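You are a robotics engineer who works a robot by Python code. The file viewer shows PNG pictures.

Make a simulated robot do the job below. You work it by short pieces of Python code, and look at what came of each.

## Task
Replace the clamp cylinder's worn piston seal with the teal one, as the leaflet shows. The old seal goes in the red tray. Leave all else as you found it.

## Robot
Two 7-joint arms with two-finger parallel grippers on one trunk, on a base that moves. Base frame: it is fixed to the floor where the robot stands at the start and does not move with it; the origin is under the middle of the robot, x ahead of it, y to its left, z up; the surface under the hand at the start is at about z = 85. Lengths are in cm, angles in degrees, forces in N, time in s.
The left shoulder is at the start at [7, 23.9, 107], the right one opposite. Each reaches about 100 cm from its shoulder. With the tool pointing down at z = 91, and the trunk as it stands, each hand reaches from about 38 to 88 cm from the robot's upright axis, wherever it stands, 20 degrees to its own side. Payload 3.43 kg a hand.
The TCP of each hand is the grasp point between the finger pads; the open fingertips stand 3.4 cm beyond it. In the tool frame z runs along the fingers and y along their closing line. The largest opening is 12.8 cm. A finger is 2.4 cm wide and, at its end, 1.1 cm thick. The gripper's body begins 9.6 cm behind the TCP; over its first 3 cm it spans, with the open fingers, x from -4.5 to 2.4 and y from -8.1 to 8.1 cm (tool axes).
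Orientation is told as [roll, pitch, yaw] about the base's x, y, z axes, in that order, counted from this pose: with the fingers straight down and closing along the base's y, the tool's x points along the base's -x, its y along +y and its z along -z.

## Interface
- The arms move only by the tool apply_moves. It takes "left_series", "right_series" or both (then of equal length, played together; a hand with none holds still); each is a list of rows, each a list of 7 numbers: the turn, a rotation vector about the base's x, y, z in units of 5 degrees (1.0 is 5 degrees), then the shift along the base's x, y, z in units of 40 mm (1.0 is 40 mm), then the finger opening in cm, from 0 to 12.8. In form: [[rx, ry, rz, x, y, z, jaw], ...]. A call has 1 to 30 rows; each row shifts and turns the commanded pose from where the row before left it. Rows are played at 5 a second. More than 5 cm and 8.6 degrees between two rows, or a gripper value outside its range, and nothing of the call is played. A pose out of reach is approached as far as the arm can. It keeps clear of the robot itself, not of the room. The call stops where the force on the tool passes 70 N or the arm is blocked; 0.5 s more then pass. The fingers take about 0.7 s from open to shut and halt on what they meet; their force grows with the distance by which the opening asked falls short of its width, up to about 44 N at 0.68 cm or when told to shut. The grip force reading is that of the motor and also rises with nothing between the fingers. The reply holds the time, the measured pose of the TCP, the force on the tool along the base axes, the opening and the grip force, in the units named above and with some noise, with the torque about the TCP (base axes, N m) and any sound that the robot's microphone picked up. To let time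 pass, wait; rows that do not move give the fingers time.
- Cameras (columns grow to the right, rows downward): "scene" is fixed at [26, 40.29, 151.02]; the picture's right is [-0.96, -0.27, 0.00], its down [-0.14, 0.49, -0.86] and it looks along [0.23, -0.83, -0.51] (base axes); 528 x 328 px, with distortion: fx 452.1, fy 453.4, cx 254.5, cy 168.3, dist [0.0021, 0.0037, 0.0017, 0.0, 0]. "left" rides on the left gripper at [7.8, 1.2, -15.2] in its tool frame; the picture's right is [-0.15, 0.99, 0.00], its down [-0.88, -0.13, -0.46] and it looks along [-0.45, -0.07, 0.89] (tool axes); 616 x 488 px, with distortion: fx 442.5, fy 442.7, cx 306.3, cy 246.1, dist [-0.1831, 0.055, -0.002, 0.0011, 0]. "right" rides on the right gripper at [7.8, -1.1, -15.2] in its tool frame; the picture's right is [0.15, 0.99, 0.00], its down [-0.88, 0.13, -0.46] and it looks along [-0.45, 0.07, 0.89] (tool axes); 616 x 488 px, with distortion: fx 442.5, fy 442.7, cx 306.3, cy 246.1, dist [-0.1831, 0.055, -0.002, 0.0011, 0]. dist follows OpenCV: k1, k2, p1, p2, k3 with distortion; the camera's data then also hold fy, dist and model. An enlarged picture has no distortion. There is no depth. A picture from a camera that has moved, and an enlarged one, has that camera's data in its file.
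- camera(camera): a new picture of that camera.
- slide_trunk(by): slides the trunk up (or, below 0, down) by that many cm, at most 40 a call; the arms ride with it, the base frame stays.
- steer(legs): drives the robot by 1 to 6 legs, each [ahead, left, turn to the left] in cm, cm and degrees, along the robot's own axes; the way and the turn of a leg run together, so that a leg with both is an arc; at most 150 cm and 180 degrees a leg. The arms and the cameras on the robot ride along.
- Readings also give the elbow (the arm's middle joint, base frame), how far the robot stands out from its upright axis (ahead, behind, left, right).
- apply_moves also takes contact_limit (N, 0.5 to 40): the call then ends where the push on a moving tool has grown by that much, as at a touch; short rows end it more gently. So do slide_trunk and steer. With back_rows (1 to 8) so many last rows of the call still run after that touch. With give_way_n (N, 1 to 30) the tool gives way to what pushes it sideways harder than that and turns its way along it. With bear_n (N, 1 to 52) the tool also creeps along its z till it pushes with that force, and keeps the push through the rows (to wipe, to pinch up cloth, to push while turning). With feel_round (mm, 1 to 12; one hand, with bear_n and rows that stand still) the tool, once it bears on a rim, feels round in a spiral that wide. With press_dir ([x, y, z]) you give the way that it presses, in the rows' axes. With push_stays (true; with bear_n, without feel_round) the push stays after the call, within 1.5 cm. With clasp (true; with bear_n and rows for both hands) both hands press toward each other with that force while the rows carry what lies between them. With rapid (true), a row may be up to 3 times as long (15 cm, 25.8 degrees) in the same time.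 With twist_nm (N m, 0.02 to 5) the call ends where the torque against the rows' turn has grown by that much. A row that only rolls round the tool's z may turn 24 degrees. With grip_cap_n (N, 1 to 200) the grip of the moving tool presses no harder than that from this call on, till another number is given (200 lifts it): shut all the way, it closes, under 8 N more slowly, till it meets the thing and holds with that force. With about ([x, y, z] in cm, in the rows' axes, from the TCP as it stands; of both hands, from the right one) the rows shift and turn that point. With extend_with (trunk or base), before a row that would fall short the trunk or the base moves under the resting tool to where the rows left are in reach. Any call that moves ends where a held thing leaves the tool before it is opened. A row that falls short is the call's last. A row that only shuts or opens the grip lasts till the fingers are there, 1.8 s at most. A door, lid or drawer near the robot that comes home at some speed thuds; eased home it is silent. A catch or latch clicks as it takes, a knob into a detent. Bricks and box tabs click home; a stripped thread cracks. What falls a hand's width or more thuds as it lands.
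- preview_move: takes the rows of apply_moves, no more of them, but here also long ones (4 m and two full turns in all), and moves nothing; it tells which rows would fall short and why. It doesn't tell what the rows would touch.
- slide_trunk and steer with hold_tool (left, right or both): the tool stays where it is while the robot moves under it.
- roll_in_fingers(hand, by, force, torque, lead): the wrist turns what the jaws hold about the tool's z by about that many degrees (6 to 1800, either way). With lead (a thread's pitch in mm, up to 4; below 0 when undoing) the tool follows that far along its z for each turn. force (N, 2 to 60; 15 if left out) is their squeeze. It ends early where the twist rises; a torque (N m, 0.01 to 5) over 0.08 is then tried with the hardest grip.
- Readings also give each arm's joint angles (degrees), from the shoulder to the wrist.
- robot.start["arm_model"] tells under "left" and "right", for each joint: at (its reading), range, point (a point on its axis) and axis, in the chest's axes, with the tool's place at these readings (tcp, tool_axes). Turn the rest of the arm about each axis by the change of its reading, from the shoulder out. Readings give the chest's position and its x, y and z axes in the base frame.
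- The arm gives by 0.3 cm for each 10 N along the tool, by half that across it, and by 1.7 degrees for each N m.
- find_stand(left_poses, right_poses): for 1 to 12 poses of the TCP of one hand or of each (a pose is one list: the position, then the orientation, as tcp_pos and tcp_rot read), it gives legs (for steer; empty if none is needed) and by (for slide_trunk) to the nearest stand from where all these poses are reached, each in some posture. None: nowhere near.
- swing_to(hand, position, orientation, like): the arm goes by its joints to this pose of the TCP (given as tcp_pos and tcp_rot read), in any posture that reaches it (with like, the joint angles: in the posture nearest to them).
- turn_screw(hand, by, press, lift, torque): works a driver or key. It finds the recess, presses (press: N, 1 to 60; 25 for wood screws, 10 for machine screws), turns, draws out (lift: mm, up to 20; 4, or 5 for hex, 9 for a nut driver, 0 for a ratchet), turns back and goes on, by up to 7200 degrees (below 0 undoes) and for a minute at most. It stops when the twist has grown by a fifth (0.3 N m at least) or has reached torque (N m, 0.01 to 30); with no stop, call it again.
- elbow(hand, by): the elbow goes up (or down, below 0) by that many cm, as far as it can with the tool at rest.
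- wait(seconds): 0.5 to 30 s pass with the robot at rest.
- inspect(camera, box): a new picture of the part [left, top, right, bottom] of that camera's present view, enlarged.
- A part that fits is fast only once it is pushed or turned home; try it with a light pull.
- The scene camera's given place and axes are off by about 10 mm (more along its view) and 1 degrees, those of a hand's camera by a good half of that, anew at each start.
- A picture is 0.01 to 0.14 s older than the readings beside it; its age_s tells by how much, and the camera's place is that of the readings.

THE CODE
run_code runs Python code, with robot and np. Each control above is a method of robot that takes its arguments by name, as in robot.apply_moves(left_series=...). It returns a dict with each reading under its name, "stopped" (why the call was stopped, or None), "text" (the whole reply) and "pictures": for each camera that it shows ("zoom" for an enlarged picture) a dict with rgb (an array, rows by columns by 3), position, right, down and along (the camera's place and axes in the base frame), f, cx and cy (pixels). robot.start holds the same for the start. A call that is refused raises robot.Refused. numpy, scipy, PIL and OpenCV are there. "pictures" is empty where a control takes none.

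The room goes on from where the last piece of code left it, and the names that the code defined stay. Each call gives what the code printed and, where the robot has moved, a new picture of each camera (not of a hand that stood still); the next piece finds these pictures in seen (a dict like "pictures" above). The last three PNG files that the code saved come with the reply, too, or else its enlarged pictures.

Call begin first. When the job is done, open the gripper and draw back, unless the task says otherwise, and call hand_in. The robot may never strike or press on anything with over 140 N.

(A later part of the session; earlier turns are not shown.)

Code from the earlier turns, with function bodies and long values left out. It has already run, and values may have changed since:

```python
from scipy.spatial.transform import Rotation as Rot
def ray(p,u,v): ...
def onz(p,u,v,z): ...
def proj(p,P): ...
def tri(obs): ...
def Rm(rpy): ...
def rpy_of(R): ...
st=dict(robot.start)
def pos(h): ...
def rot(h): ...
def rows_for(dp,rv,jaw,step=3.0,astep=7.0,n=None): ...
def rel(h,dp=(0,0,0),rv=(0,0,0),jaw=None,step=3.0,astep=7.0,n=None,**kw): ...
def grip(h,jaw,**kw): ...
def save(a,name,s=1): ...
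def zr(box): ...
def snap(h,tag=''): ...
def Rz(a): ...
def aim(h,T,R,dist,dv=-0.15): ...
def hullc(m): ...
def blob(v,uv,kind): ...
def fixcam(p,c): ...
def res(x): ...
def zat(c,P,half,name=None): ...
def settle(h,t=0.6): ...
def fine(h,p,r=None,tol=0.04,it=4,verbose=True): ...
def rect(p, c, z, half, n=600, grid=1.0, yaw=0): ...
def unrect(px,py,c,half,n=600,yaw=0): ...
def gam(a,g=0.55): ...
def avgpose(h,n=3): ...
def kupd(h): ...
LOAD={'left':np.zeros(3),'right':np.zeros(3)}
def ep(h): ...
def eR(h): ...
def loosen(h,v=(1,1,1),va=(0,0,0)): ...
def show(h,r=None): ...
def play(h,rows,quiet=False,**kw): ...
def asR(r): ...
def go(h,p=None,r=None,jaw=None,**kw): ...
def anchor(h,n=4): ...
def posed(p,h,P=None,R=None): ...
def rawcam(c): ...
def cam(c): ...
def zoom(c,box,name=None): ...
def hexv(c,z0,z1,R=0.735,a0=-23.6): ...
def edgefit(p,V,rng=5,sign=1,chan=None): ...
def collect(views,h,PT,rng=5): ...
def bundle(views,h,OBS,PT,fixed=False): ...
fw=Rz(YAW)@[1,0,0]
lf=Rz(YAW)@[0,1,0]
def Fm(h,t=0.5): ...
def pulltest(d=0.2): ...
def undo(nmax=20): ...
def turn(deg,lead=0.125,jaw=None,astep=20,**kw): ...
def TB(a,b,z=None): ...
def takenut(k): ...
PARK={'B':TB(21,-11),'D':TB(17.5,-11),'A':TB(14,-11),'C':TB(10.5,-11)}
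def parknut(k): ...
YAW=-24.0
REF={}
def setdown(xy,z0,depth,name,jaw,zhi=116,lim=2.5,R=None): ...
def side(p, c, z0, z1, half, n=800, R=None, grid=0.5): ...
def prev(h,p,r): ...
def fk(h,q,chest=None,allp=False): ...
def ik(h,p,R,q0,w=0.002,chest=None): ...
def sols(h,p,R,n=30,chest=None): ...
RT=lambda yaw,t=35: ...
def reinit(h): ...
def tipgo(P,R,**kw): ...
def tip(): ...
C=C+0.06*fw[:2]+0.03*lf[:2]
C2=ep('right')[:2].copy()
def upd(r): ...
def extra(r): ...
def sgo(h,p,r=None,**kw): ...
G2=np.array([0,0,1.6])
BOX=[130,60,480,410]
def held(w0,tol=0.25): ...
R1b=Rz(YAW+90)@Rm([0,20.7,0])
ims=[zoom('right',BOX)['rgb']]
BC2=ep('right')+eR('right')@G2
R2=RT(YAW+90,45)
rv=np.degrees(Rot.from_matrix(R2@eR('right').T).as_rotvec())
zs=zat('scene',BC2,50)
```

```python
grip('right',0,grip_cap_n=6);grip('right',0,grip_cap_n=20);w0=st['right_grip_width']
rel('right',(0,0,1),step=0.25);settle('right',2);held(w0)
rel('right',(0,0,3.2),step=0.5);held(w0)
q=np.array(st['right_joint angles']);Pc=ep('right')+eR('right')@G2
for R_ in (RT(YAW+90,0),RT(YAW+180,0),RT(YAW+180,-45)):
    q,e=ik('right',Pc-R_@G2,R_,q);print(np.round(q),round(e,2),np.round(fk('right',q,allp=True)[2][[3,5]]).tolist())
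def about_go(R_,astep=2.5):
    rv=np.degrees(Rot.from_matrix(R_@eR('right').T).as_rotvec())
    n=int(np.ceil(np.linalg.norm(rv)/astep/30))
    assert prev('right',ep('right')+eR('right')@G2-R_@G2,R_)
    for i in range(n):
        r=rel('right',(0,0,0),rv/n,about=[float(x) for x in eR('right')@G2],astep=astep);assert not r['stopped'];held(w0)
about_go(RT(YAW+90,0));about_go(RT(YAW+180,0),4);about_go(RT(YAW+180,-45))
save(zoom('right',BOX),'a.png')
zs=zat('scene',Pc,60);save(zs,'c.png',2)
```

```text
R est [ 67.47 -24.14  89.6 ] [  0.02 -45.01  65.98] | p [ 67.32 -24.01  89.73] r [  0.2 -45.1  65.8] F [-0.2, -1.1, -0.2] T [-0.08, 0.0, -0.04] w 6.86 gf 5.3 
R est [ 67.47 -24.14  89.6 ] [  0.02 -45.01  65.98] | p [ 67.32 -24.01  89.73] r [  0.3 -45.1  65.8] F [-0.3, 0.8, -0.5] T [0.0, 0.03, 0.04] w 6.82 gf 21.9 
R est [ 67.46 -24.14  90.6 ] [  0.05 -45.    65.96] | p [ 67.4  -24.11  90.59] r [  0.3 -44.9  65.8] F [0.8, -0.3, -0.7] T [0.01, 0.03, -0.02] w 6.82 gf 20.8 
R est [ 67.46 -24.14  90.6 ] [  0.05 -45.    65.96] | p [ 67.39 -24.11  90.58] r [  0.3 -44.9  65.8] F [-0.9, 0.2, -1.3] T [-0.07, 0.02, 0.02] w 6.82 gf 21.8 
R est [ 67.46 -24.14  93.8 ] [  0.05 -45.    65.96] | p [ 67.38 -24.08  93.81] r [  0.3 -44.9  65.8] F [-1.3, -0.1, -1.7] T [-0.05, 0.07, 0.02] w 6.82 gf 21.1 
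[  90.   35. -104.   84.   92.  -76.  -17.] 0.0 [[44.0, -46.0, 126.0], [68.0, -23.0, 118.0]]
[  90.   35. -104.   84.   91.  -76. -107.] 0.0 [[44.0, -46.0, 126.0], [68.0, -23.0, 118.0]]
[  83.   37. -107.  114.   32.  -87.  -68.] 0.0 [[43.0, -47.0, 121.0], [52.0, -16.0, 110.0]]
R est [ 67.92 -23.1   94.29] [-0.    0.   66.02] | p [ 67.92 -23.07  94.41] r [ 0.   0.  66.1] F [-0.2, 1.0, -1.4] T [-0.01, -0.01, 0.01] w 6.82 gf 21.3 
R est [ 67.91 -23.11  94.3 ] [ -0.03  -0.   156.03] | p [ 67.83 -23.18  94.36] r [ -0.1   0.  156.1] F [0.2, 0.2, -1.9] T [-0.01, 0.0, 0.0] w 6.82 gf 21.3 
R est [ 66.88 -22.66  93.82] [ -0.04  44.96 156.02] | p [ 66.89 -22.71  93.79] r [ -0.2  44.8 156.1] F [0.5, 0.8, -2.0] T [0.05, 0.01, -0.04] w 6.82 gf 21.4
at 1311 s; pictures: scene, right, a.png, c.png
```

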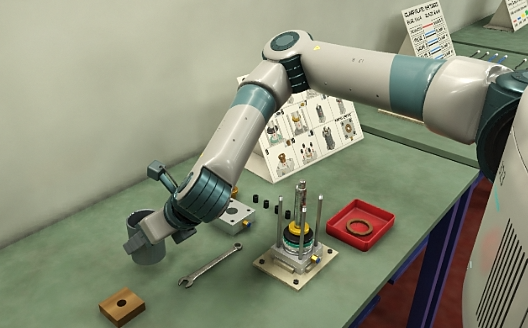

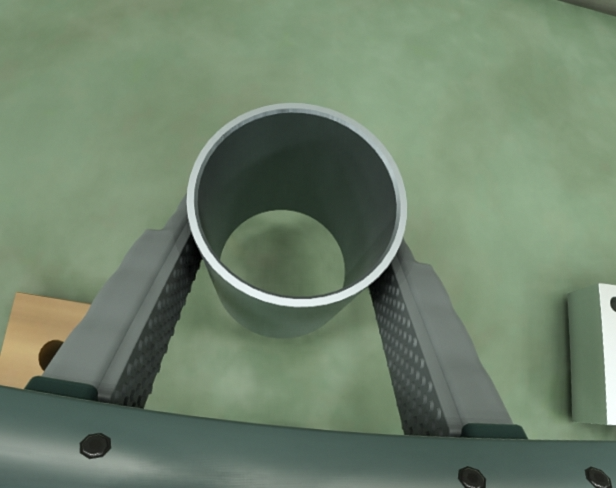

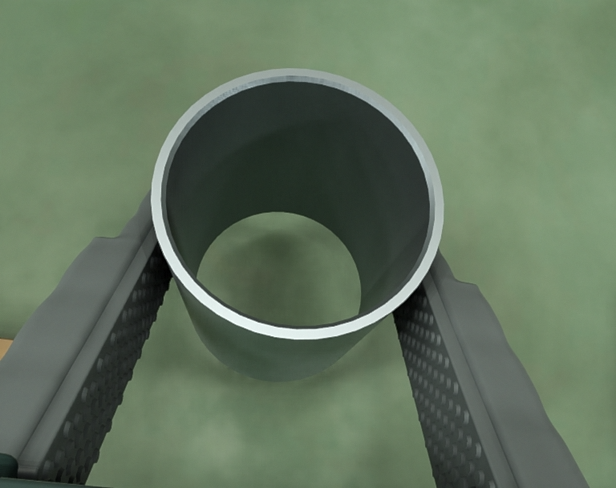

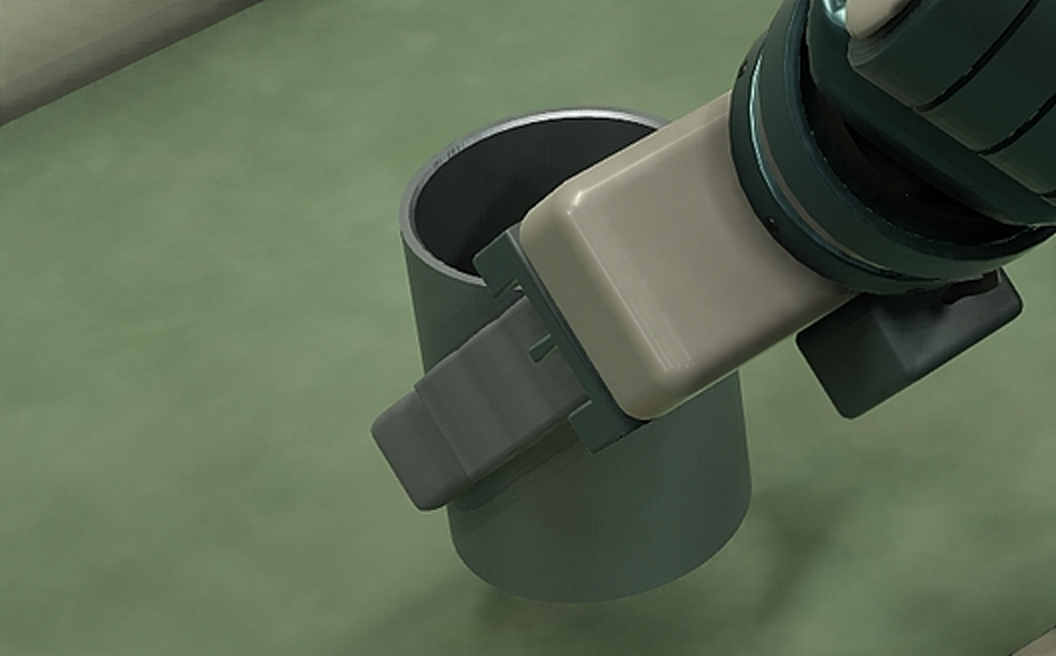

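```python
r=rel('right',(0,0,-3.9),step=0.15,contact_limit=3);settle('right');assert r['stopped']
PBa=(ep('right')+eR('right')@G2);print(PBa);PBa=PBa[:2]
grip('right',8.6)
rel('right',-eR('right')[:,2]*4+[0,0,7],step=1,contact_limit=4)
sgo('right',[*PBa,105],RT(YAW+150,0),quiet=True);sgo('right',[*PBa,105],RT(YAW+60,0),quiet=True);sgo('right',[*PBa,100],[0,0,YAW],quiet=True);anchor('right',4)
z=zat('right',[*PBa,92],130)
save(np.hstack([rect(z,PBa,94.0,4.5,yaw=YAW),gam(rect(z,PBa,85,4.5,yaw=YAW))]),'a.png')
```

```text
R est [ 66.89 -22.66  90.46] [ -0.04  44.97 156.04] | p [ 67.01 -22.64  90.46] r [ -0.1  45.  156.2] F [0.5, 0.8, -0.3] T [-0.08, -0.07, -0.03] w 6.82 gf 21.5 STOP:stopped in row 25 (right hand): the force on the tool changed by as much as was asked; the commanded pose now 
R est [ 66.89 -22.66  90.46] [ -0.04  44.97 156.04] | p [ 67.02 -22.65  90.46] r [ -0.1  44.9 156.1] F [-1.4, -0.4, -0.4] T [-0.06, -0.05, 0.03] w 6.82 gf 21.5 
[ 67.93 -23.11  89.33]
R est [ 66.9  -22.66  90.5 ] [ -0.04  44.97 156.04] | p [ 66.97 -22.7   90.57] r [  0.   44.9 156.1] F [0.3, 0.0, -0.2] T [0.01, 0.01, 0.03] w 8.65 gf 0.0 
R est [ 64.3  -21.52 100.32] [ -0.04  44.97 156.04] | p [ 64.2  -21.52 100.31] r [  0.   44.9 156.1] F [-0.8, 0.6, 0.3] T [0.01, 0.03, -0.01] w 8.65 gf 0.0 
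R est [ 67.91 -23.15 100.03] [ -0.04   0.01 -24.01] | p [ 67.92 -23.4  100.14] r [ -0.1  -0.1 -24. ] F [1.0, 0.4, 0.4] T [0.03, -0.01, 0.02] w 8.65 gf 0.0
at 1333 s; pictures: scene, right, a.png
```

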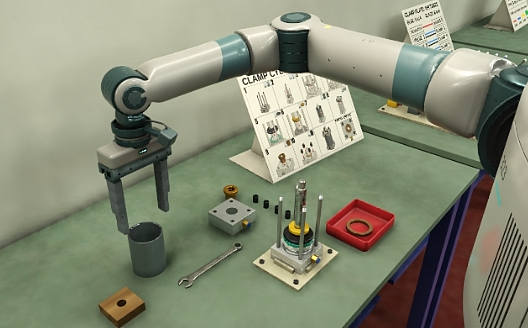

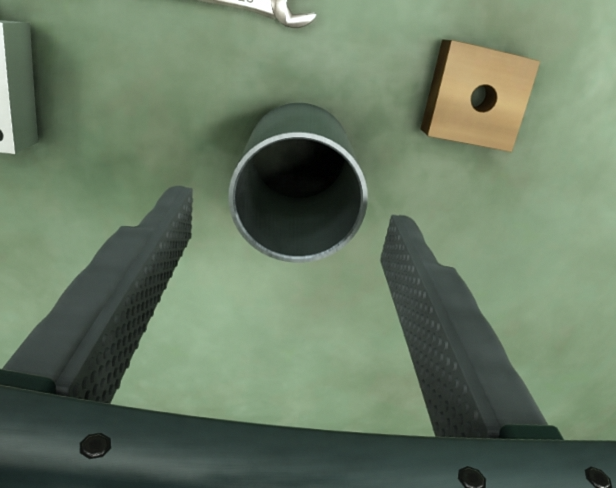

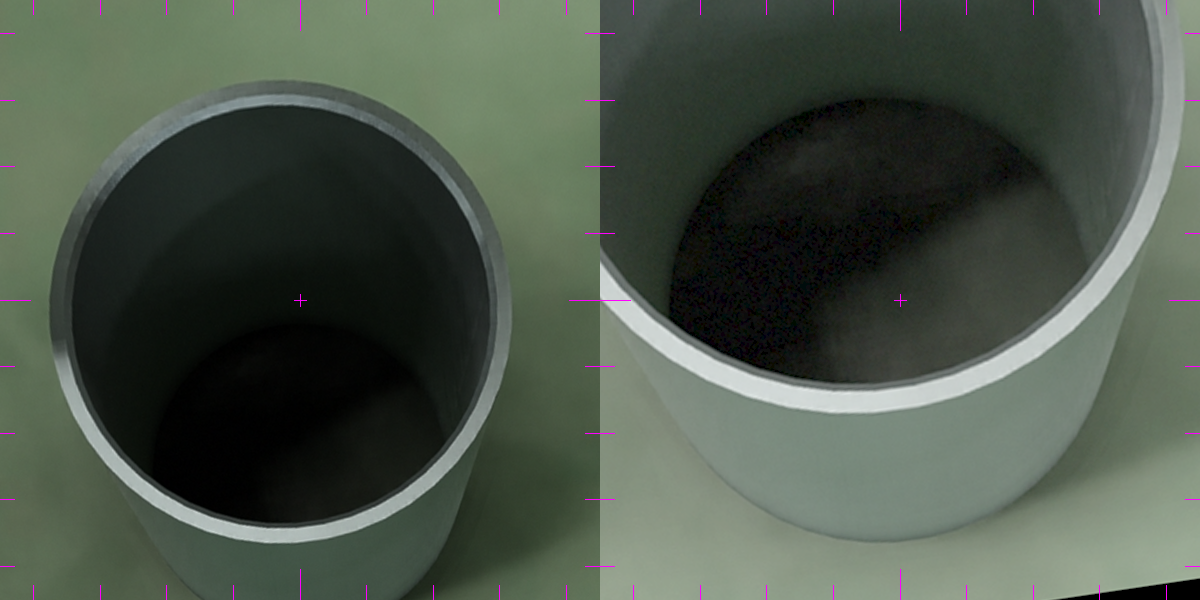

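```python
PBa=PBa+(0.29*lf-0.14*fw)[:2]
r=go('right',[*PBa,92.9],[0,0,YAW],step=0.5,contact_limit=3);assert not r['stopped']
grip('right',0,grip_cap_n=6);grip('right',0,grip_cap_n=20);w0=st['right_grip_width']
BOX=[170,130,410,380]
ims=[zoom('right',BOX)['rgb']]
rel('right',(0,0,1.0),step=0.25);LOAD['right']=np.array([0,0,-1.3])
ims.append(zoom('right',BOX)['rgb'])
settle('right',5);ims.append(zoom('right',BOX)['rgb'])
rows=([[0,0,0,0,0,0.2,0]]*2+[[0,0,0,0,0,-0.2,0]]*2)*3+([[0,0,0,0.2,0,0,0]]*2+[[0,0,0,-0.2,0,0,0]]*2)*2+([[0,0,0,0,0.2,0,0]]*2+[[0,0,0,0,-0.2,0,0]]*2)*2
play('right',rows);ims.append(zoom('right',BOX)['rgb'])
save(np.vstack([np.hstack(ims[:2]),np.hstack(ims[2:])]),'a.png')
```

```text
R est [ 67.91 -22.8   92.9 ] [  0.   0. -24.] | p [ 67.85 -22.93  92.91] r [  0.    0.  -23.9] F [-0.2, -0.7, 0.4] T [-0.01, -0.01, 0.02] w 8.65 gf 0.0 
R est [ 67.91 -22.81  92.9 ] [ -0.02   0.01 -24.01] | p [ 67.88 -22.9   92.89] r [ -0.2   0.1 -24.1] F [-0.7, -0.6, -0.1] T [0.03, -0.03, -0.02] w 6.85 gf 5.2 
R est [ 67.91 -22.81  92.9 ] [ -0.03   0.02 -24.  ] | p [ 67.88 -22.88  92.89] r [ -0.1   0.1 -23.9] F [0.1, -0.5, 0.0] T [0.03, -0.05, 0.02] w 6.85 gf 17.3 
R est [ 67.91 -22.83  93.89] [ -0.03   0.02 -24.  ] | p [ 67.98 -22.99  93.84] r [ -0.2   0.2 -24. ] F [0.1, 0.3, -0.8] T [0.02, -0.01, 0.0] w 6.84 gf 16.7 
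R est [ 67.91 -22.83  93.89] [ -0.03   0.02 -24.  ] | p [ 68.   -22.98  93.86] r [ -0.2   0.1 -23.9] F [-1.4, 0.1, -2.1] T [-0.01, -0.03, -0.01] w 6.84 gf 17.2 
R est [ 67.92 -22.83  93.88] [ -0.02   0.01 -23.99] | p [ 67.96 -22.81  93.7 ] r [  0.1  -0.1 -23.9] F [0.8, 0.2, -0.9] T [0.02, 0.05, -0.02] w 6.84 gf 16.9
at 1350 s; pictures: scene, right, a.png
```

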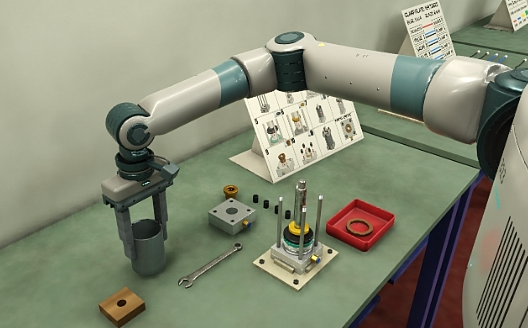

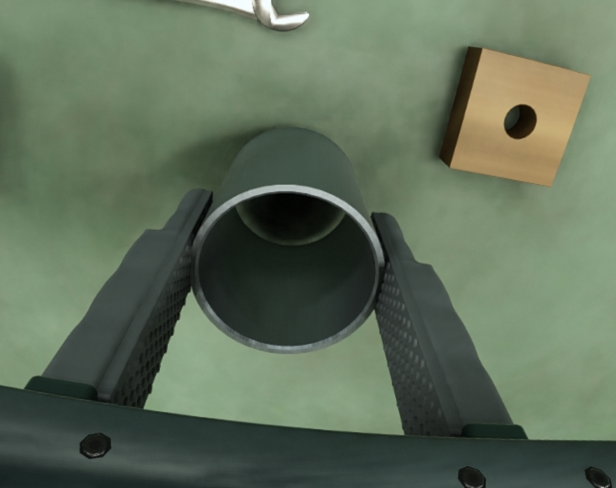

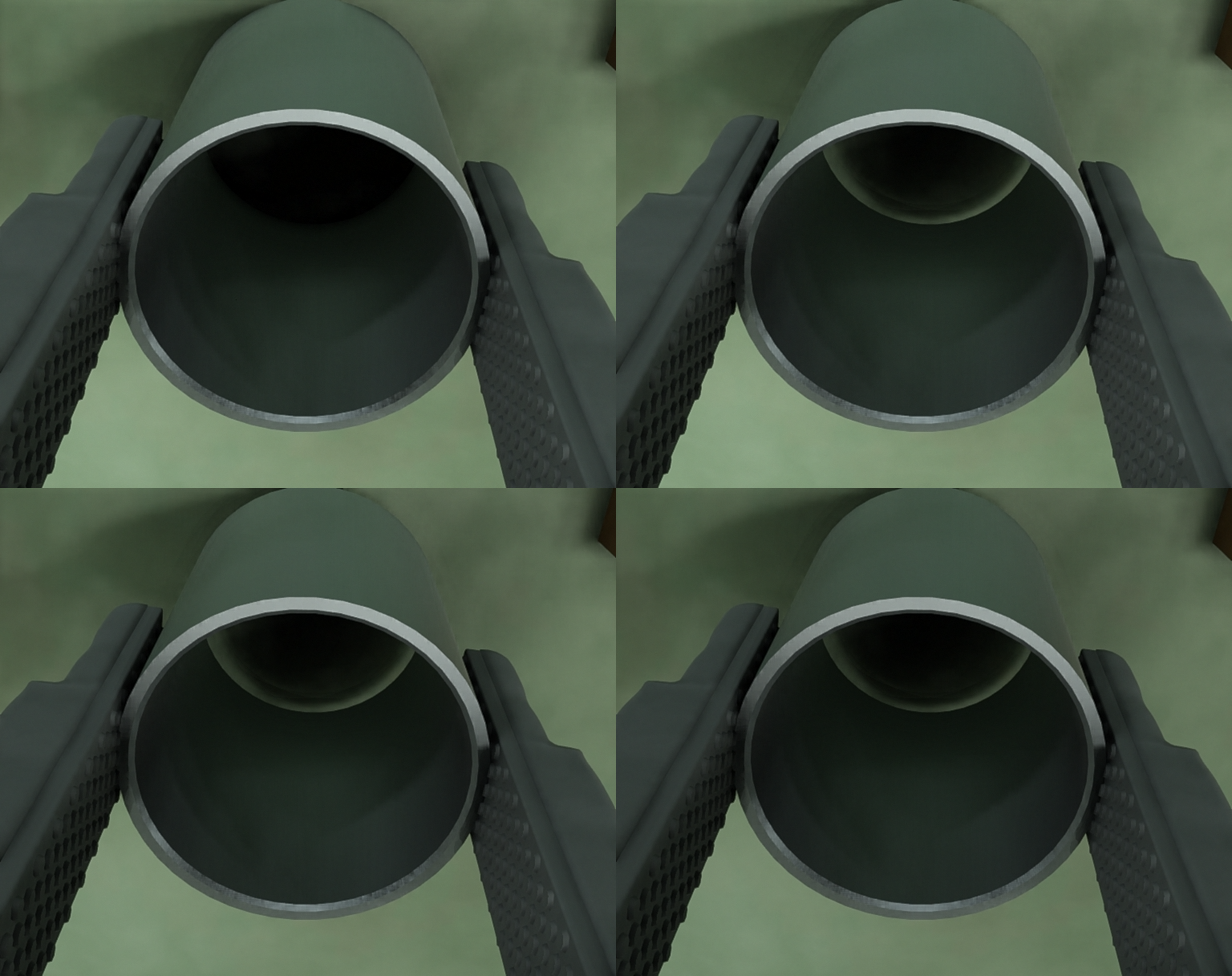

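```python
def rimrow():
    g=zoom('right',BOX)['rgb'].astype(float).mean(2)[95:140,285:315].mean(1)
    d=np.abs(np.diff(g));return 95+int(np.argmax(d))
r0=rimrow();print(r0)
sgo('right',[*PBa,95.5],step=0.5,quiet=True)
sgo('right',TB(3,12,95.5),step=0.8,quiet=True);held(w0);print(rimrow())
for zz in (100,105,110,114.6):
    sgo('right',TB(3,12,zz),step=0.6,quiet=True);held(w0,0.1);k=rimrow();print(zz,k,st['right_grip_width']);assert abs(k-r0)<=3
sgo('right',[*C2,114.6],[0,0,YAW],step=0.6,quiet=True,contact_limit=4);held(w0,0.1);print(rimrow())
anchor('right',2)
go('right',[*C2,110.3],[0,0,YAW],step=0.4,contact_limit=3)
z=zat('right',[*C2,103],130,'b.png')
zb=ep('right')[2]-7.92
save(np.hstack([gam(rect(z,C2,zb,4.5,yaw=YAW),0.8),rect(z,C2,101.65,4.5,yaw=YAW)]),'a.png')
zs=zat('scene',[*C,103],50);save(zs,'c.png',2)
```

```text
121
108
100 124 6.84
105 124 6.84
110 124 6.84
114.6 124 6.84
124
R est [ 38.82 -34.08 114.62] [  0.04   0.02 -24.01] | p [ 38.87 -34.12 114.69] r [  0.1   0.1 -24. ] F [-0.8, 0.4, -1.6] T [-0.04, -0.01, -0.04] w 6.84 gf 17.4 
R est [ 38.79 -34.09 110.31] [  0.   0. -24.] | p [ 38.79 -34.05 110.46] r [  0.1   0.1 -24. ] F [0.3, -1.4, -1.8] T [0.0, 0.0, -0.01] w 6.84 gf 17.6
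at 1378 s; pictures: scene, right, b.png, a.png, c.png
```

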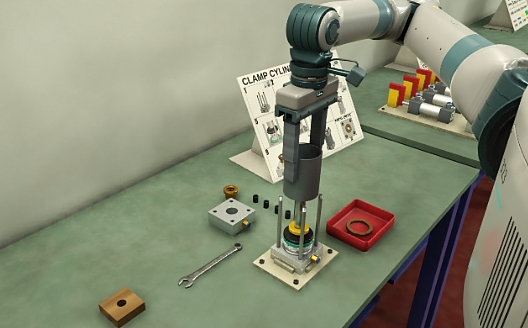

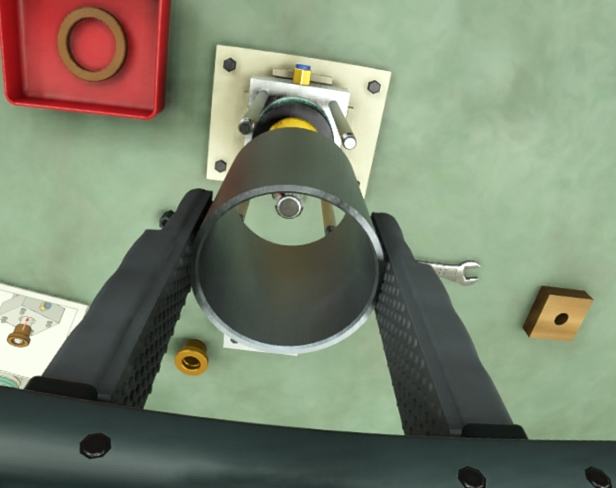

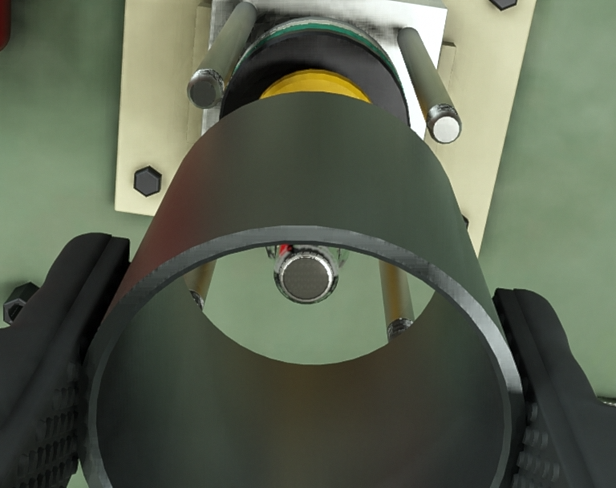

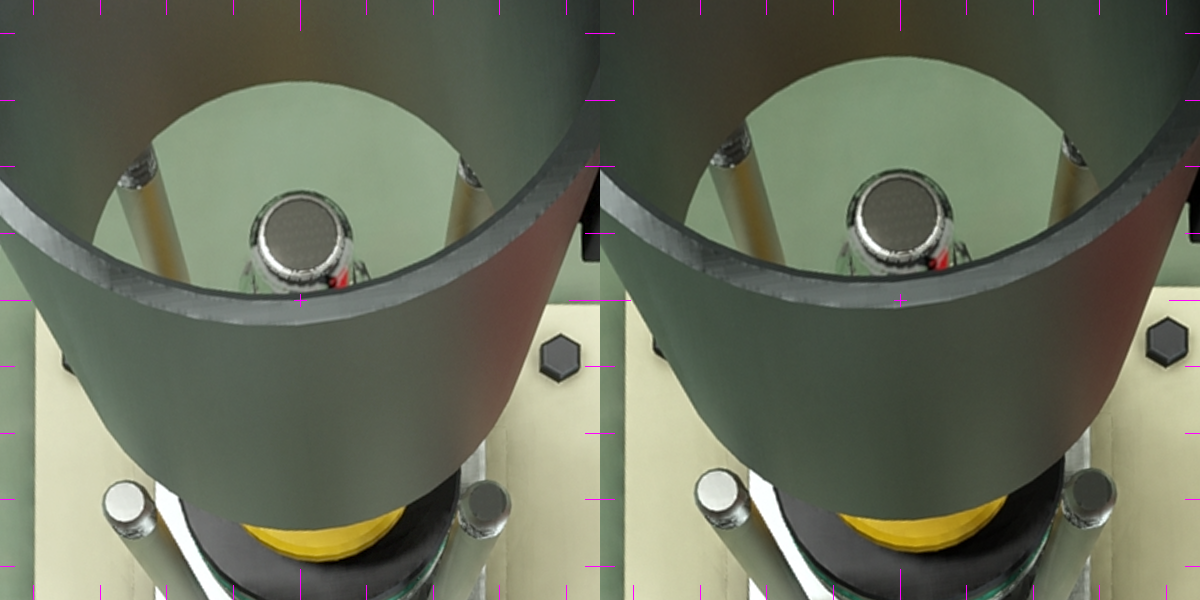

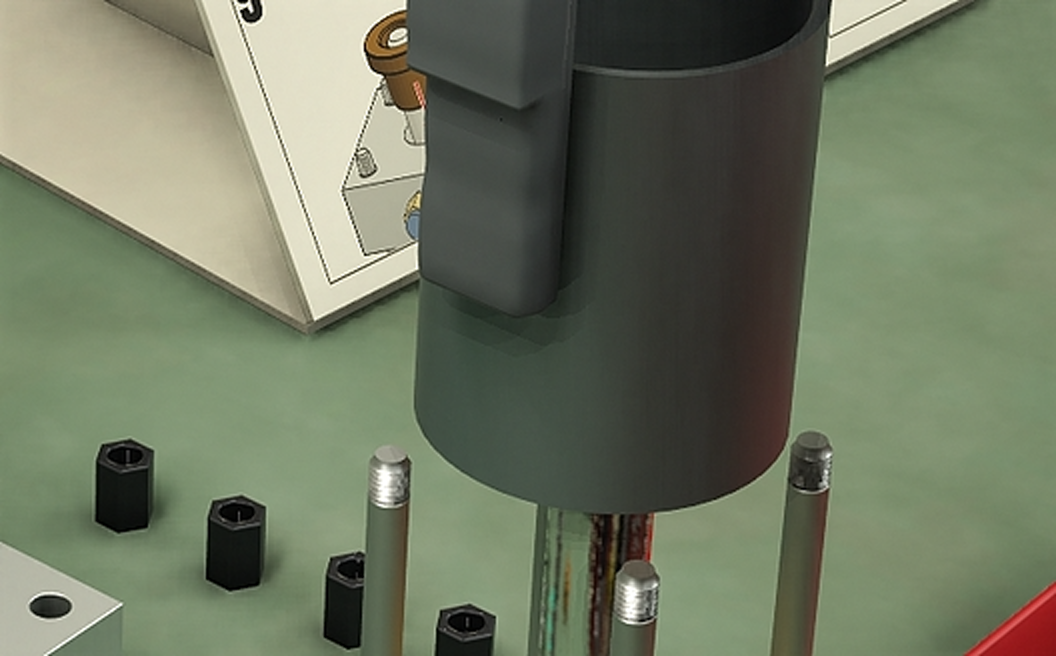

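```python
rel('right',-0.08*fw-0.08*lf)
r=rel('right',(0,0,-2),step=0.12,contact_limit=3.5)
if not r['stopped']:
    r=rel('right',(0,0,101.0-ep('right')[2]),step=0.35,contact_limit=3.5)
settle('right')
z=zat('right',[*C2,95],140,'b.png')
zs=zat('scene',[*C,93],50);save(zs,'c.png',2)
```

```text
R est [ 38.69 -34.13 110.31] [  0.   0. -24.] | p [ 38.86 -34.12 110.32] r [  0.1   0.1 -24. ] F [0.7, -0.3, -1.5] T [-0.04, -0.05, -0.02] w 6.84 gf 17.4 
R est [ 38.7  -34.14 108.32] [  0.   0. -24.] | p [ 38.76 -34.2  108.44] r [  0.1   0.1 -24. ] F [0.1, 0.3, -1.6] T [-0.03, -0.02, 0.01] w 6.84 gf 17.4 
R est [ 38.71 -34.14 101.  ] [  0.   0. -24.] | p [ 38.86 -34.27 100.97] r [  0.1   0.1 -24. ] F [0.3, -0.5, -1.1] T [0.0, -0.01, -0.01] w 6.84 gf 17.2 
R est [ 38.71 -34.14 101.  ] [  0.   0. -24.] | p [ 38.85 -34.29 100.95] r [  0.1   0.1 -24. ] F [0.2, -0.6, -2.5] T [0.01, -0.03, -0.01] w 6.84 gf 17.3
at 1387 s; pictures: scene, right, b.png, c.png
```

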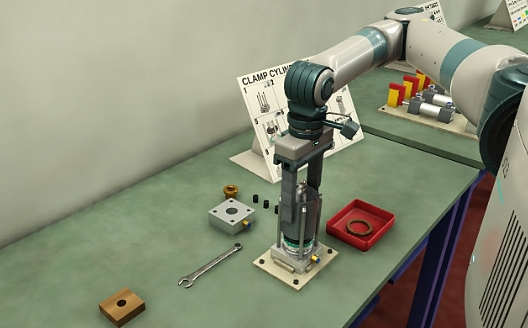

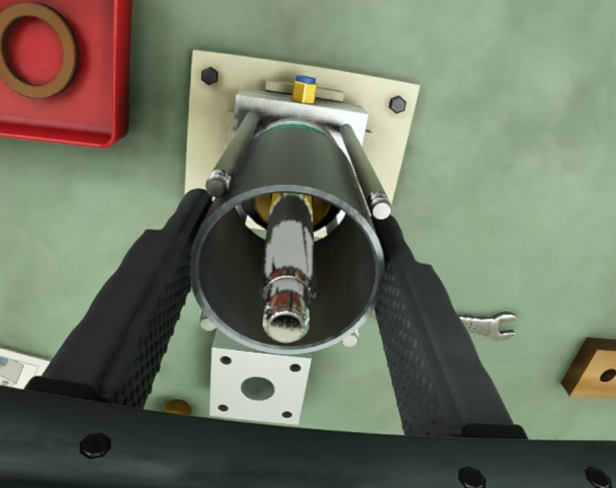

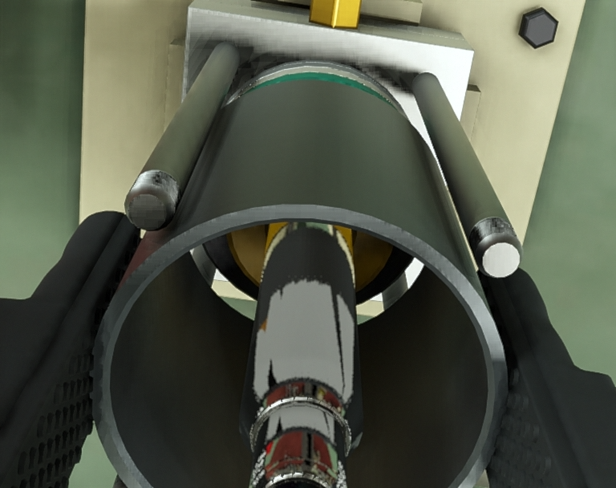

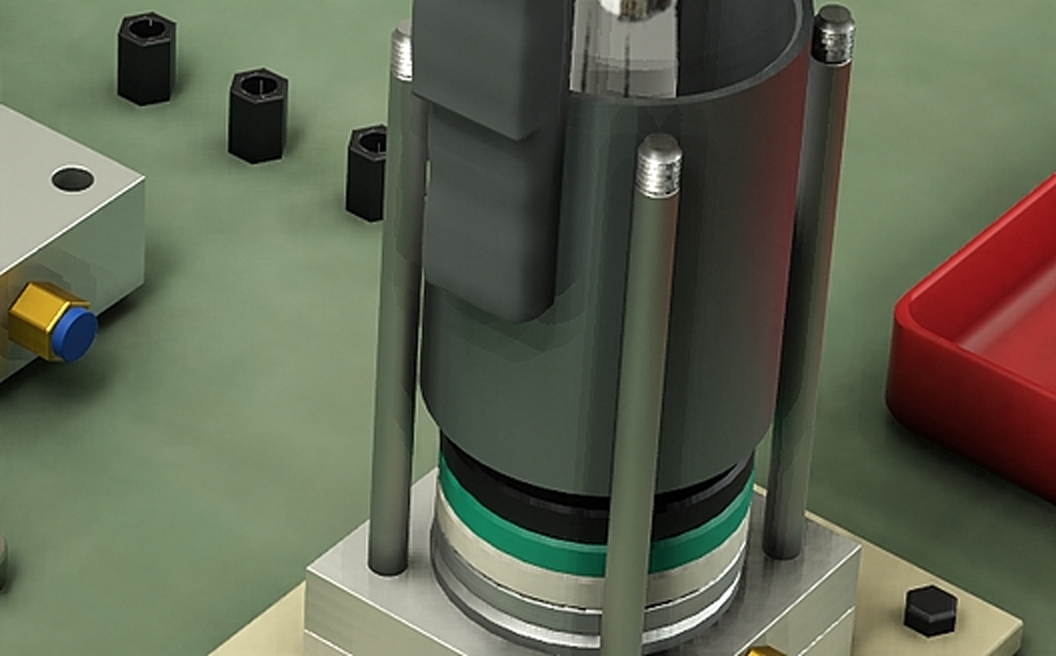

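```python
r=rel('right',(0,0,-5.0),step=0.1,contact_limit=4);settle('right')
zs=zat('scene',[*C,92],50);save(zs,'c.png',2)
```

```text
R est [ 38.71 -34.15  96.61] [  0.   0. -24.] | p [ 38.78 -34.2   96.61] r [  0.2   0.1 -24. ] F [-0.1, 3.3, -1.0] T [0.06, 0.0, 0.01] w 6.84 gf 17.5 STOP:stopped in row 16 (right hand): the force on the tool changed by as much as was asked; the commanded pose now 
R est [ 38.71 -34.15  96.61] [  0.   0. -24.] | p [ 38.78 -34.2   96.61] r [  0.2   0.1 -24. ] F [0.3, 2.4, 0.0] T [0.09, -0.04, -0.01] w 6.84 gf 17.3
at 1398 s; pictures: scene, right, c.png
```

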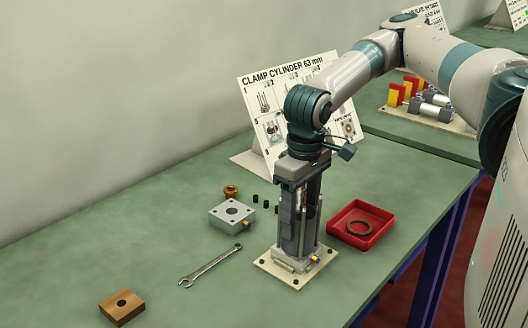

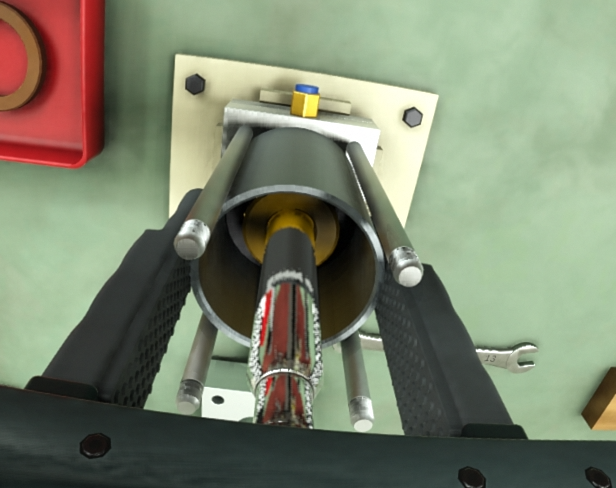

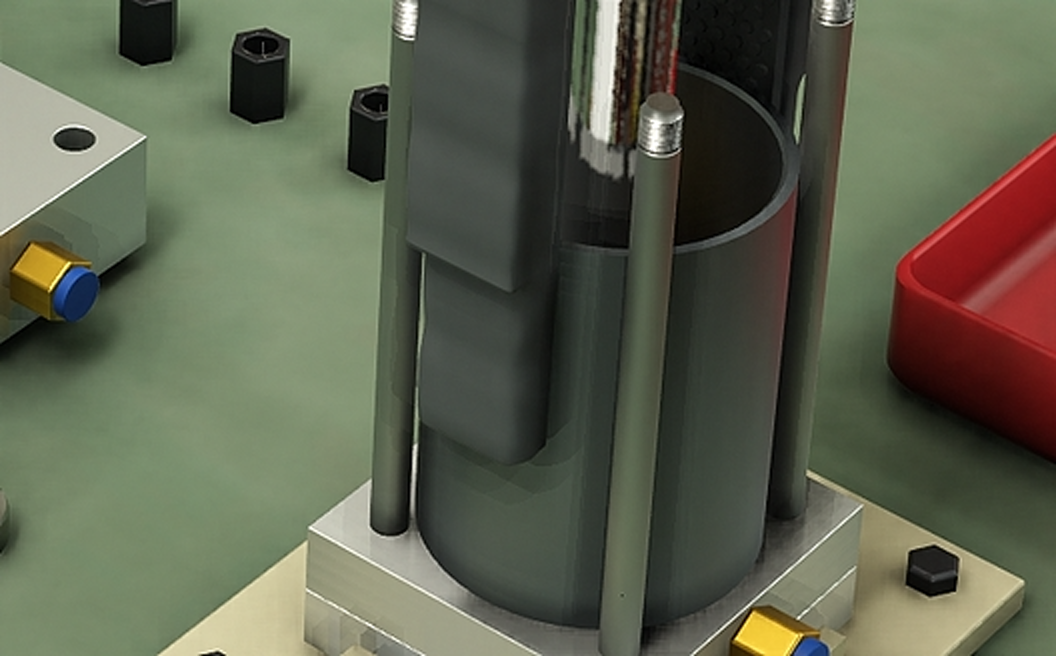

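```python
rel('right',(0,0.05,0))
for i in range(3):
    rel('right',(0,0,-0.1))
    if st['right_contact_force'][2]>4: break
settle('right');LOAD['right']=np.zeros(3)
C2=ep('right')[:2].copy()
rel('right',(0,0,0.1),quiet=True)
grip('right',8.4);rel('right',(0,0,15.5),step=1.2,quiet=True)
zs=zat('scene',[*C,95],80);save(zs,'c.png',2)
PH=PARK['head']
sgo('right',np.r_[PH,112],jaw=9.6,quiet=True);sgo('right',np.r_[PH,94.5],quiet=True);anchor('right',4)
z=zat('right',[*PH,88],140)
save(rect(z,PH,88.3,4.5,yaw=YAW),'a.png')
```

```text
R est [ 38.71 -34.1   96.61] [  0.   0. -24.] | p [ 38.77 -34.2   96.61] r [  0.1   0.1 -24.1] F [0.4, 0.8, -0.8] T [0.04, -0.03, 0.05] w 6.84 gf 17.7 
R est [ 38.71 -34.1   96.51] [  0.   0. -24.] | p [ 38.77 -34.19  96.61] r [  0.1   0.1 -24.1] F [0.1, 0.9, -0.4] T [0.01, -0.02, -0.01] w 6.84 gf 16.5 
R est [ 38.71 -34.1   96.41] [  0.01  -0.01 -23.99] | p [ 38.77 -34.17  96.6 ] r [  0.1  -0.1 -23.9] F [0.6, -0.8, 1.6] T [-0.06, 0.07, -0.02] w 6.84 gf 17.6 
R est [ 38.71 -34.1   96.31] [  0.01  -0.01 -23.99] | p [ 38.78 -34.17  96.59] r [  0.    0.  -23.9] F [1.2, -0.5, 4.8] T [-0.03, 0.07, 0.04] w 6.84 gf 17.5 
R est [ 38.71 -34.1   96.31] [  0.01  -0.01 -23.99] | p [ 38.78 -34.17  96.59] r [  0.    0.  -23.9] F [1.1, -1.6, 6.0] T [-0.05, 0.04, 0.01] w 6.84 gf 17.3 
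R est [ 38.72 -34.1   96.46] [  0.01  -0.01 -23.99] | p [ 38.73 -34.09  96.56] r [  0.    0.  -23.9] F [-0.1, 0.0, 0.1] T [0.01, -0.01, -0.01] w 8.36 gf 0.1 
R est [ 56.36 -42.63  94.5 ] [  0.     0.01 -23.98] | p [ 56.36 -42.63  94.43] r [  0.    0.1 -24. ] F [0.5, 0.8, 0.0] T [-0.03, 0.0, 0.0] w 9.54 gf 0.0
at 1411 s; pictures: scene, right, c.png, a.png
```

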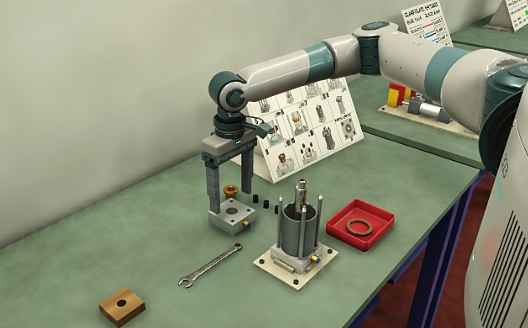

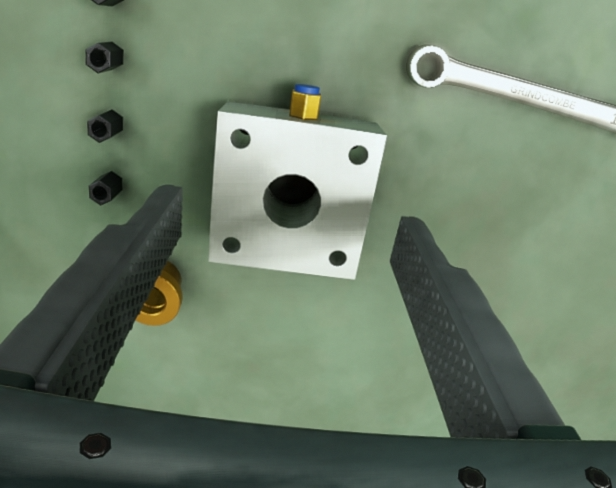

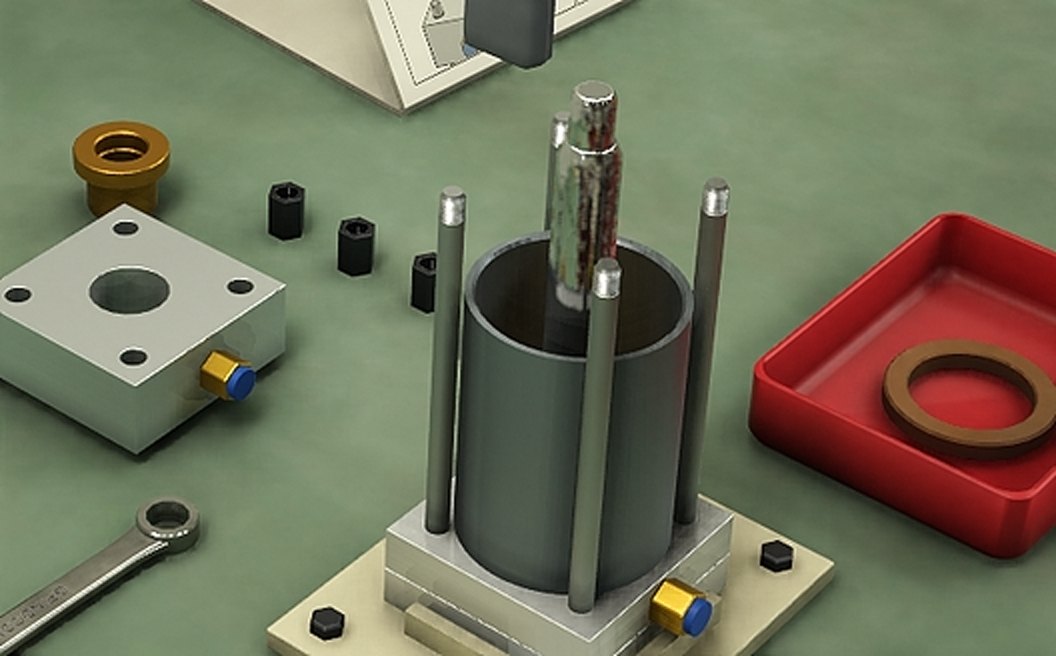

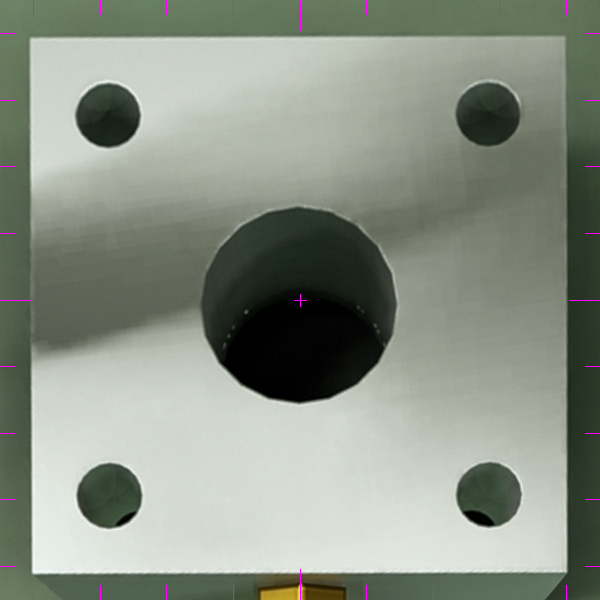

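```python
PH=PH+(-0.05*fw)[:2]
r=go('right',[*PH,89.2],[0,0,YAW],step=0.5,contact_limit=3);assert not r['stopped']
grip('right',0,grip_cap_n=10);grip('right',0,grip_cap_n=200);w0=st['right_grip_width']
BOX=[170,90,430,360]
ims=[zoom('right',BOX)['rgb']]
rel('right',(0,0,1.0),step=0.25);LOAD['right']=np.array([0,0,-5.])
settle('right',3);play('right',rows);ims.append(zoom('right',BOX)['rgb'])
save(np.hstack(ims),'a.png')
```

```text
R est [ 56.36 -42.6   89.2 ] [  0.   0. -24.] | p [ 56.53 -42.64  89.17] r [  0.    0.1 -24. ] F [0.2, -0.2, 0.8] T [-0.01, -0.03, 0.0] w 9.54 gf 0.0 
R est [ 56.36 -42.6   89.19] [ -0.  -0. -24.] | p [ 56.41 -42.63  89.17] r [ -0.1  -0.1 -24. ] F [0.6, 0.5, 0.4] T [0.06, -0.14, -0.02] w 7.99 gf 10.3 
R est [ 56.36 -42.6   89.19] [ -0.  -0. -24.] | p [ 56.4  -42.65  89.17] r [ -0.1  -0.1 -24. ] F [-0.2, 2.0, -1.1] T [-0.12, 0.01, -0.06] w 7.97 gf 43.3 
R est [ 56.36 -42.6   90.2 ] [ -0.  -0. -24.] | p [ 56.37 -42.69  90.12] r [ -0.1   0.  -24. ] F [0.3, -0.2, -4.8] T [-0.03, 0.02, 0.01] w 7.97 gf 43.0 
R est [ 56.36 -42.6   90.2 ] [ -0.  -0. -24.] | p [ 56.38 -42.7   90.14] r [ -0.1   0.  -24. ] F [0.1, 0.1, -4.2] T [-0.01, 0.0, 0.01] w 7.97 gf 43.2 
R est [ 56.37 -42.61  90.2 ] [ -0.  -0. -24.] | p [ 56.49 -42.61  90.21] r [ -0.1   0.  -24. ] F [0.1, 0.5, -4.2] T [-0.01, 0.02, -0.01] w 7.97 gf 43.6
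at 1427 s; pictures: scene, right, a.png
```

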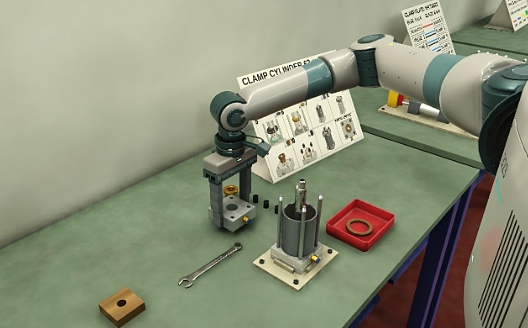

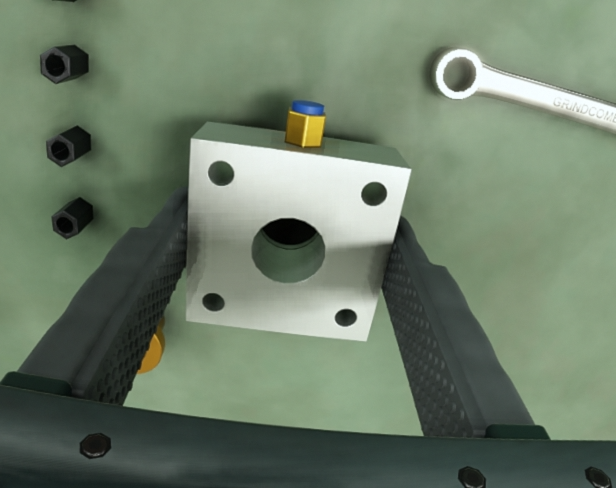

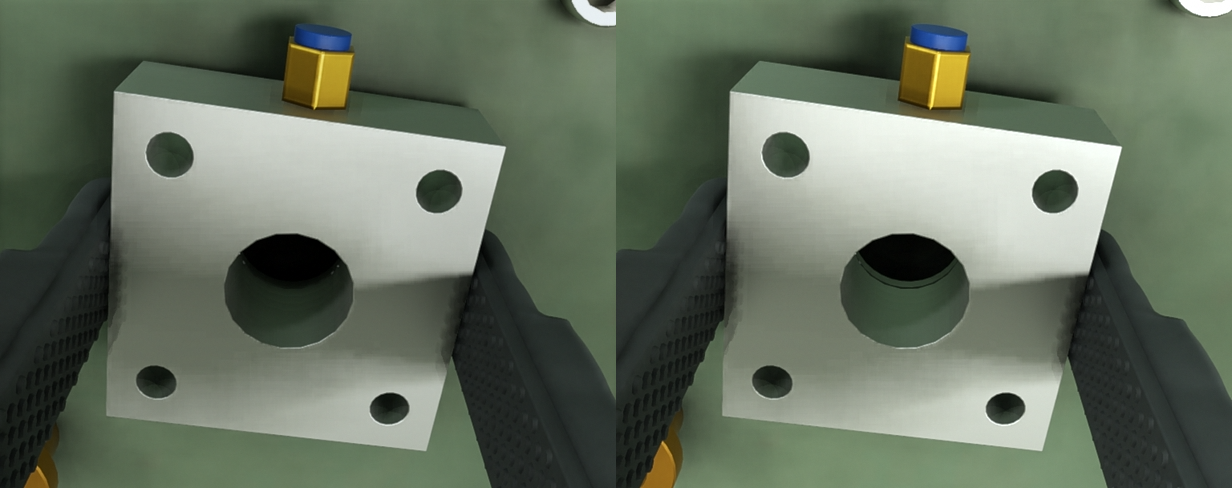

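```python
sgo('right',[*PH,115.5],step=1.0,quiet=True);held(w0,0.1)
sgo('right',[*C2,115.5],[0,0,YAW],step=1.0,quiet=True);held(w0,0.1);anchor('right',4)
z=zat('right',[*C2,106],140,'b.png')
zt=ep('right')[2]-0.15-(89.2-88.35)
save(np.hstack([rect(z,C2,zt,4.5,yaw=YAW),rect(z,C2,101.65,4.5,yaw=YAW)]),'a.png')
```

```text
R est [ 38.75 -34.11 115.43] [  0.01   0.05 -23.98] | p [ 38.89 -34.06 115.46] r [  0.    0.3 -23.9] F [0.1, 0.1, -5.0] T [-0.04, -0.04, -0.04] w 7.97 gf 43.2
at 1440 s; pictures: scene, right, b.png, a.png
```

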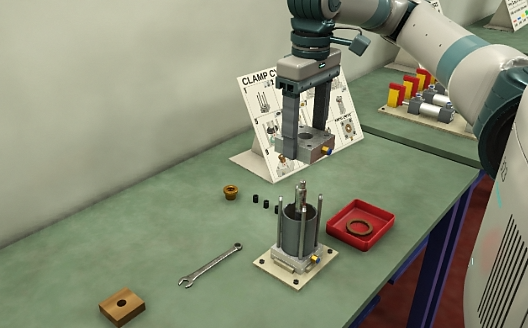

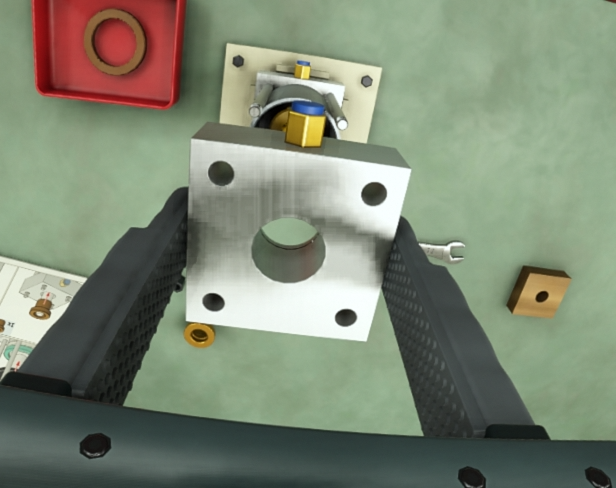

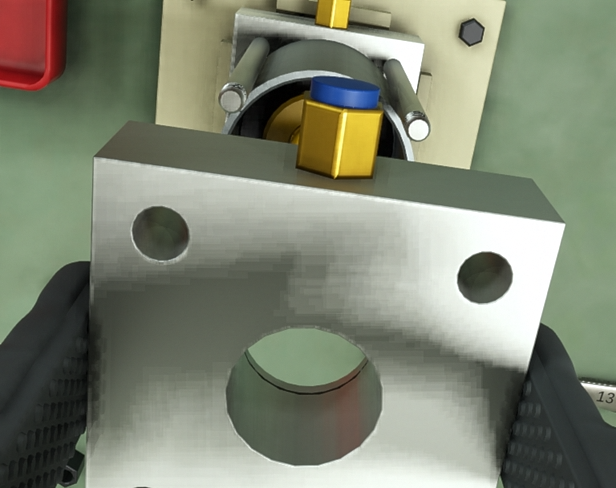

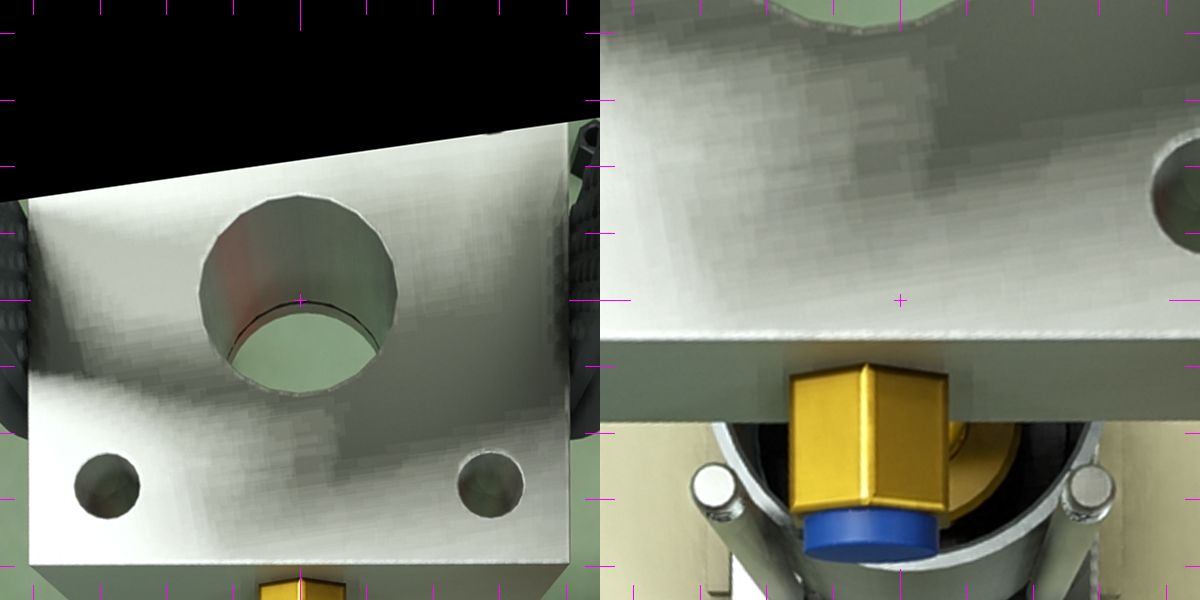

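```python
rel('right',0.06*fw-0.015*lf,(0,0,-0.35))
r=rel('right',(0,0,106.6-ep('right')[2]),step=0.4,contact_limit=3.5);assert not r['stopped']
zs=zat('scene',[*C,102],50);save(zs,'b.png',2)
r=rel('right',(0,0,-2.5),step=0.1,contact_limit=4)
if not r['stopped']: r=rel('right',(0,0,-3.0),step=0.1,contact_limit=4.5)
settle('right')
z=zat('right',[*C,100],150)
save(np.hstack([REF['head']['rgb'],z['rgb']]),'a.png')
zs=zat('scene',[*C,99],50);save(zs,'c.png',2)
```

```text
R est [ 38.81 -34.14 115.43] [  0.01   0.05 -24.3 ] | p [ 38.88 -34.06 115.43] r [  0.    0.1 -24. ] F [0.1, -0.2, -4.9] T [0.04, -0.01, -0.01] w 7.97 gf 42.8 
R est [ 38.82 -34.14 106.61] [  0.01   0.07 -24.32] | p [ 38.94 -34.14 106.67] r [  0.    0.3 -24.5] F [0.0, 0.1, -4.4] T [0.03, 0.02, 0.03] w 7.97 gf 43.1 
R est [ 38.83 -34.13 104.12] [  0.01   0.07 -24.32] | p [ 38.95 -34.08 104.25] r [  0.    0.3 -24.5] F [1.0, 0.0, -4.9] T [0.0, 0.0, 0.01] w 7.97 gf 43.0 
R est [ 38.83 -34.13 101.44] [  0.01   0.06 -24.33] | p [ 38.84 -34.14 101.44] r [  0.   -0.2 -24.5] F [0.0, -0.2, -2.7] T [-0.05, -0.06, -0.02] w 7.97 gf 43.4 STOP:stopped in row 30 (right hand): the force on the tool changed by as much as was asked; the commanded pose now 
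R est [ 38.83 -34.13 101.44] [  0.01   0.06 -24.33] | p [ 38.84 -34.14 101.44] r [  0.   -0.1 -24.5] F [-0.1, -1.2, -2.5] T [-0.01, -0.08, 0.01] w 7.97 gf 42.7
at 1458 s; pictures: scene, right, b.png, a.png, c.png
```

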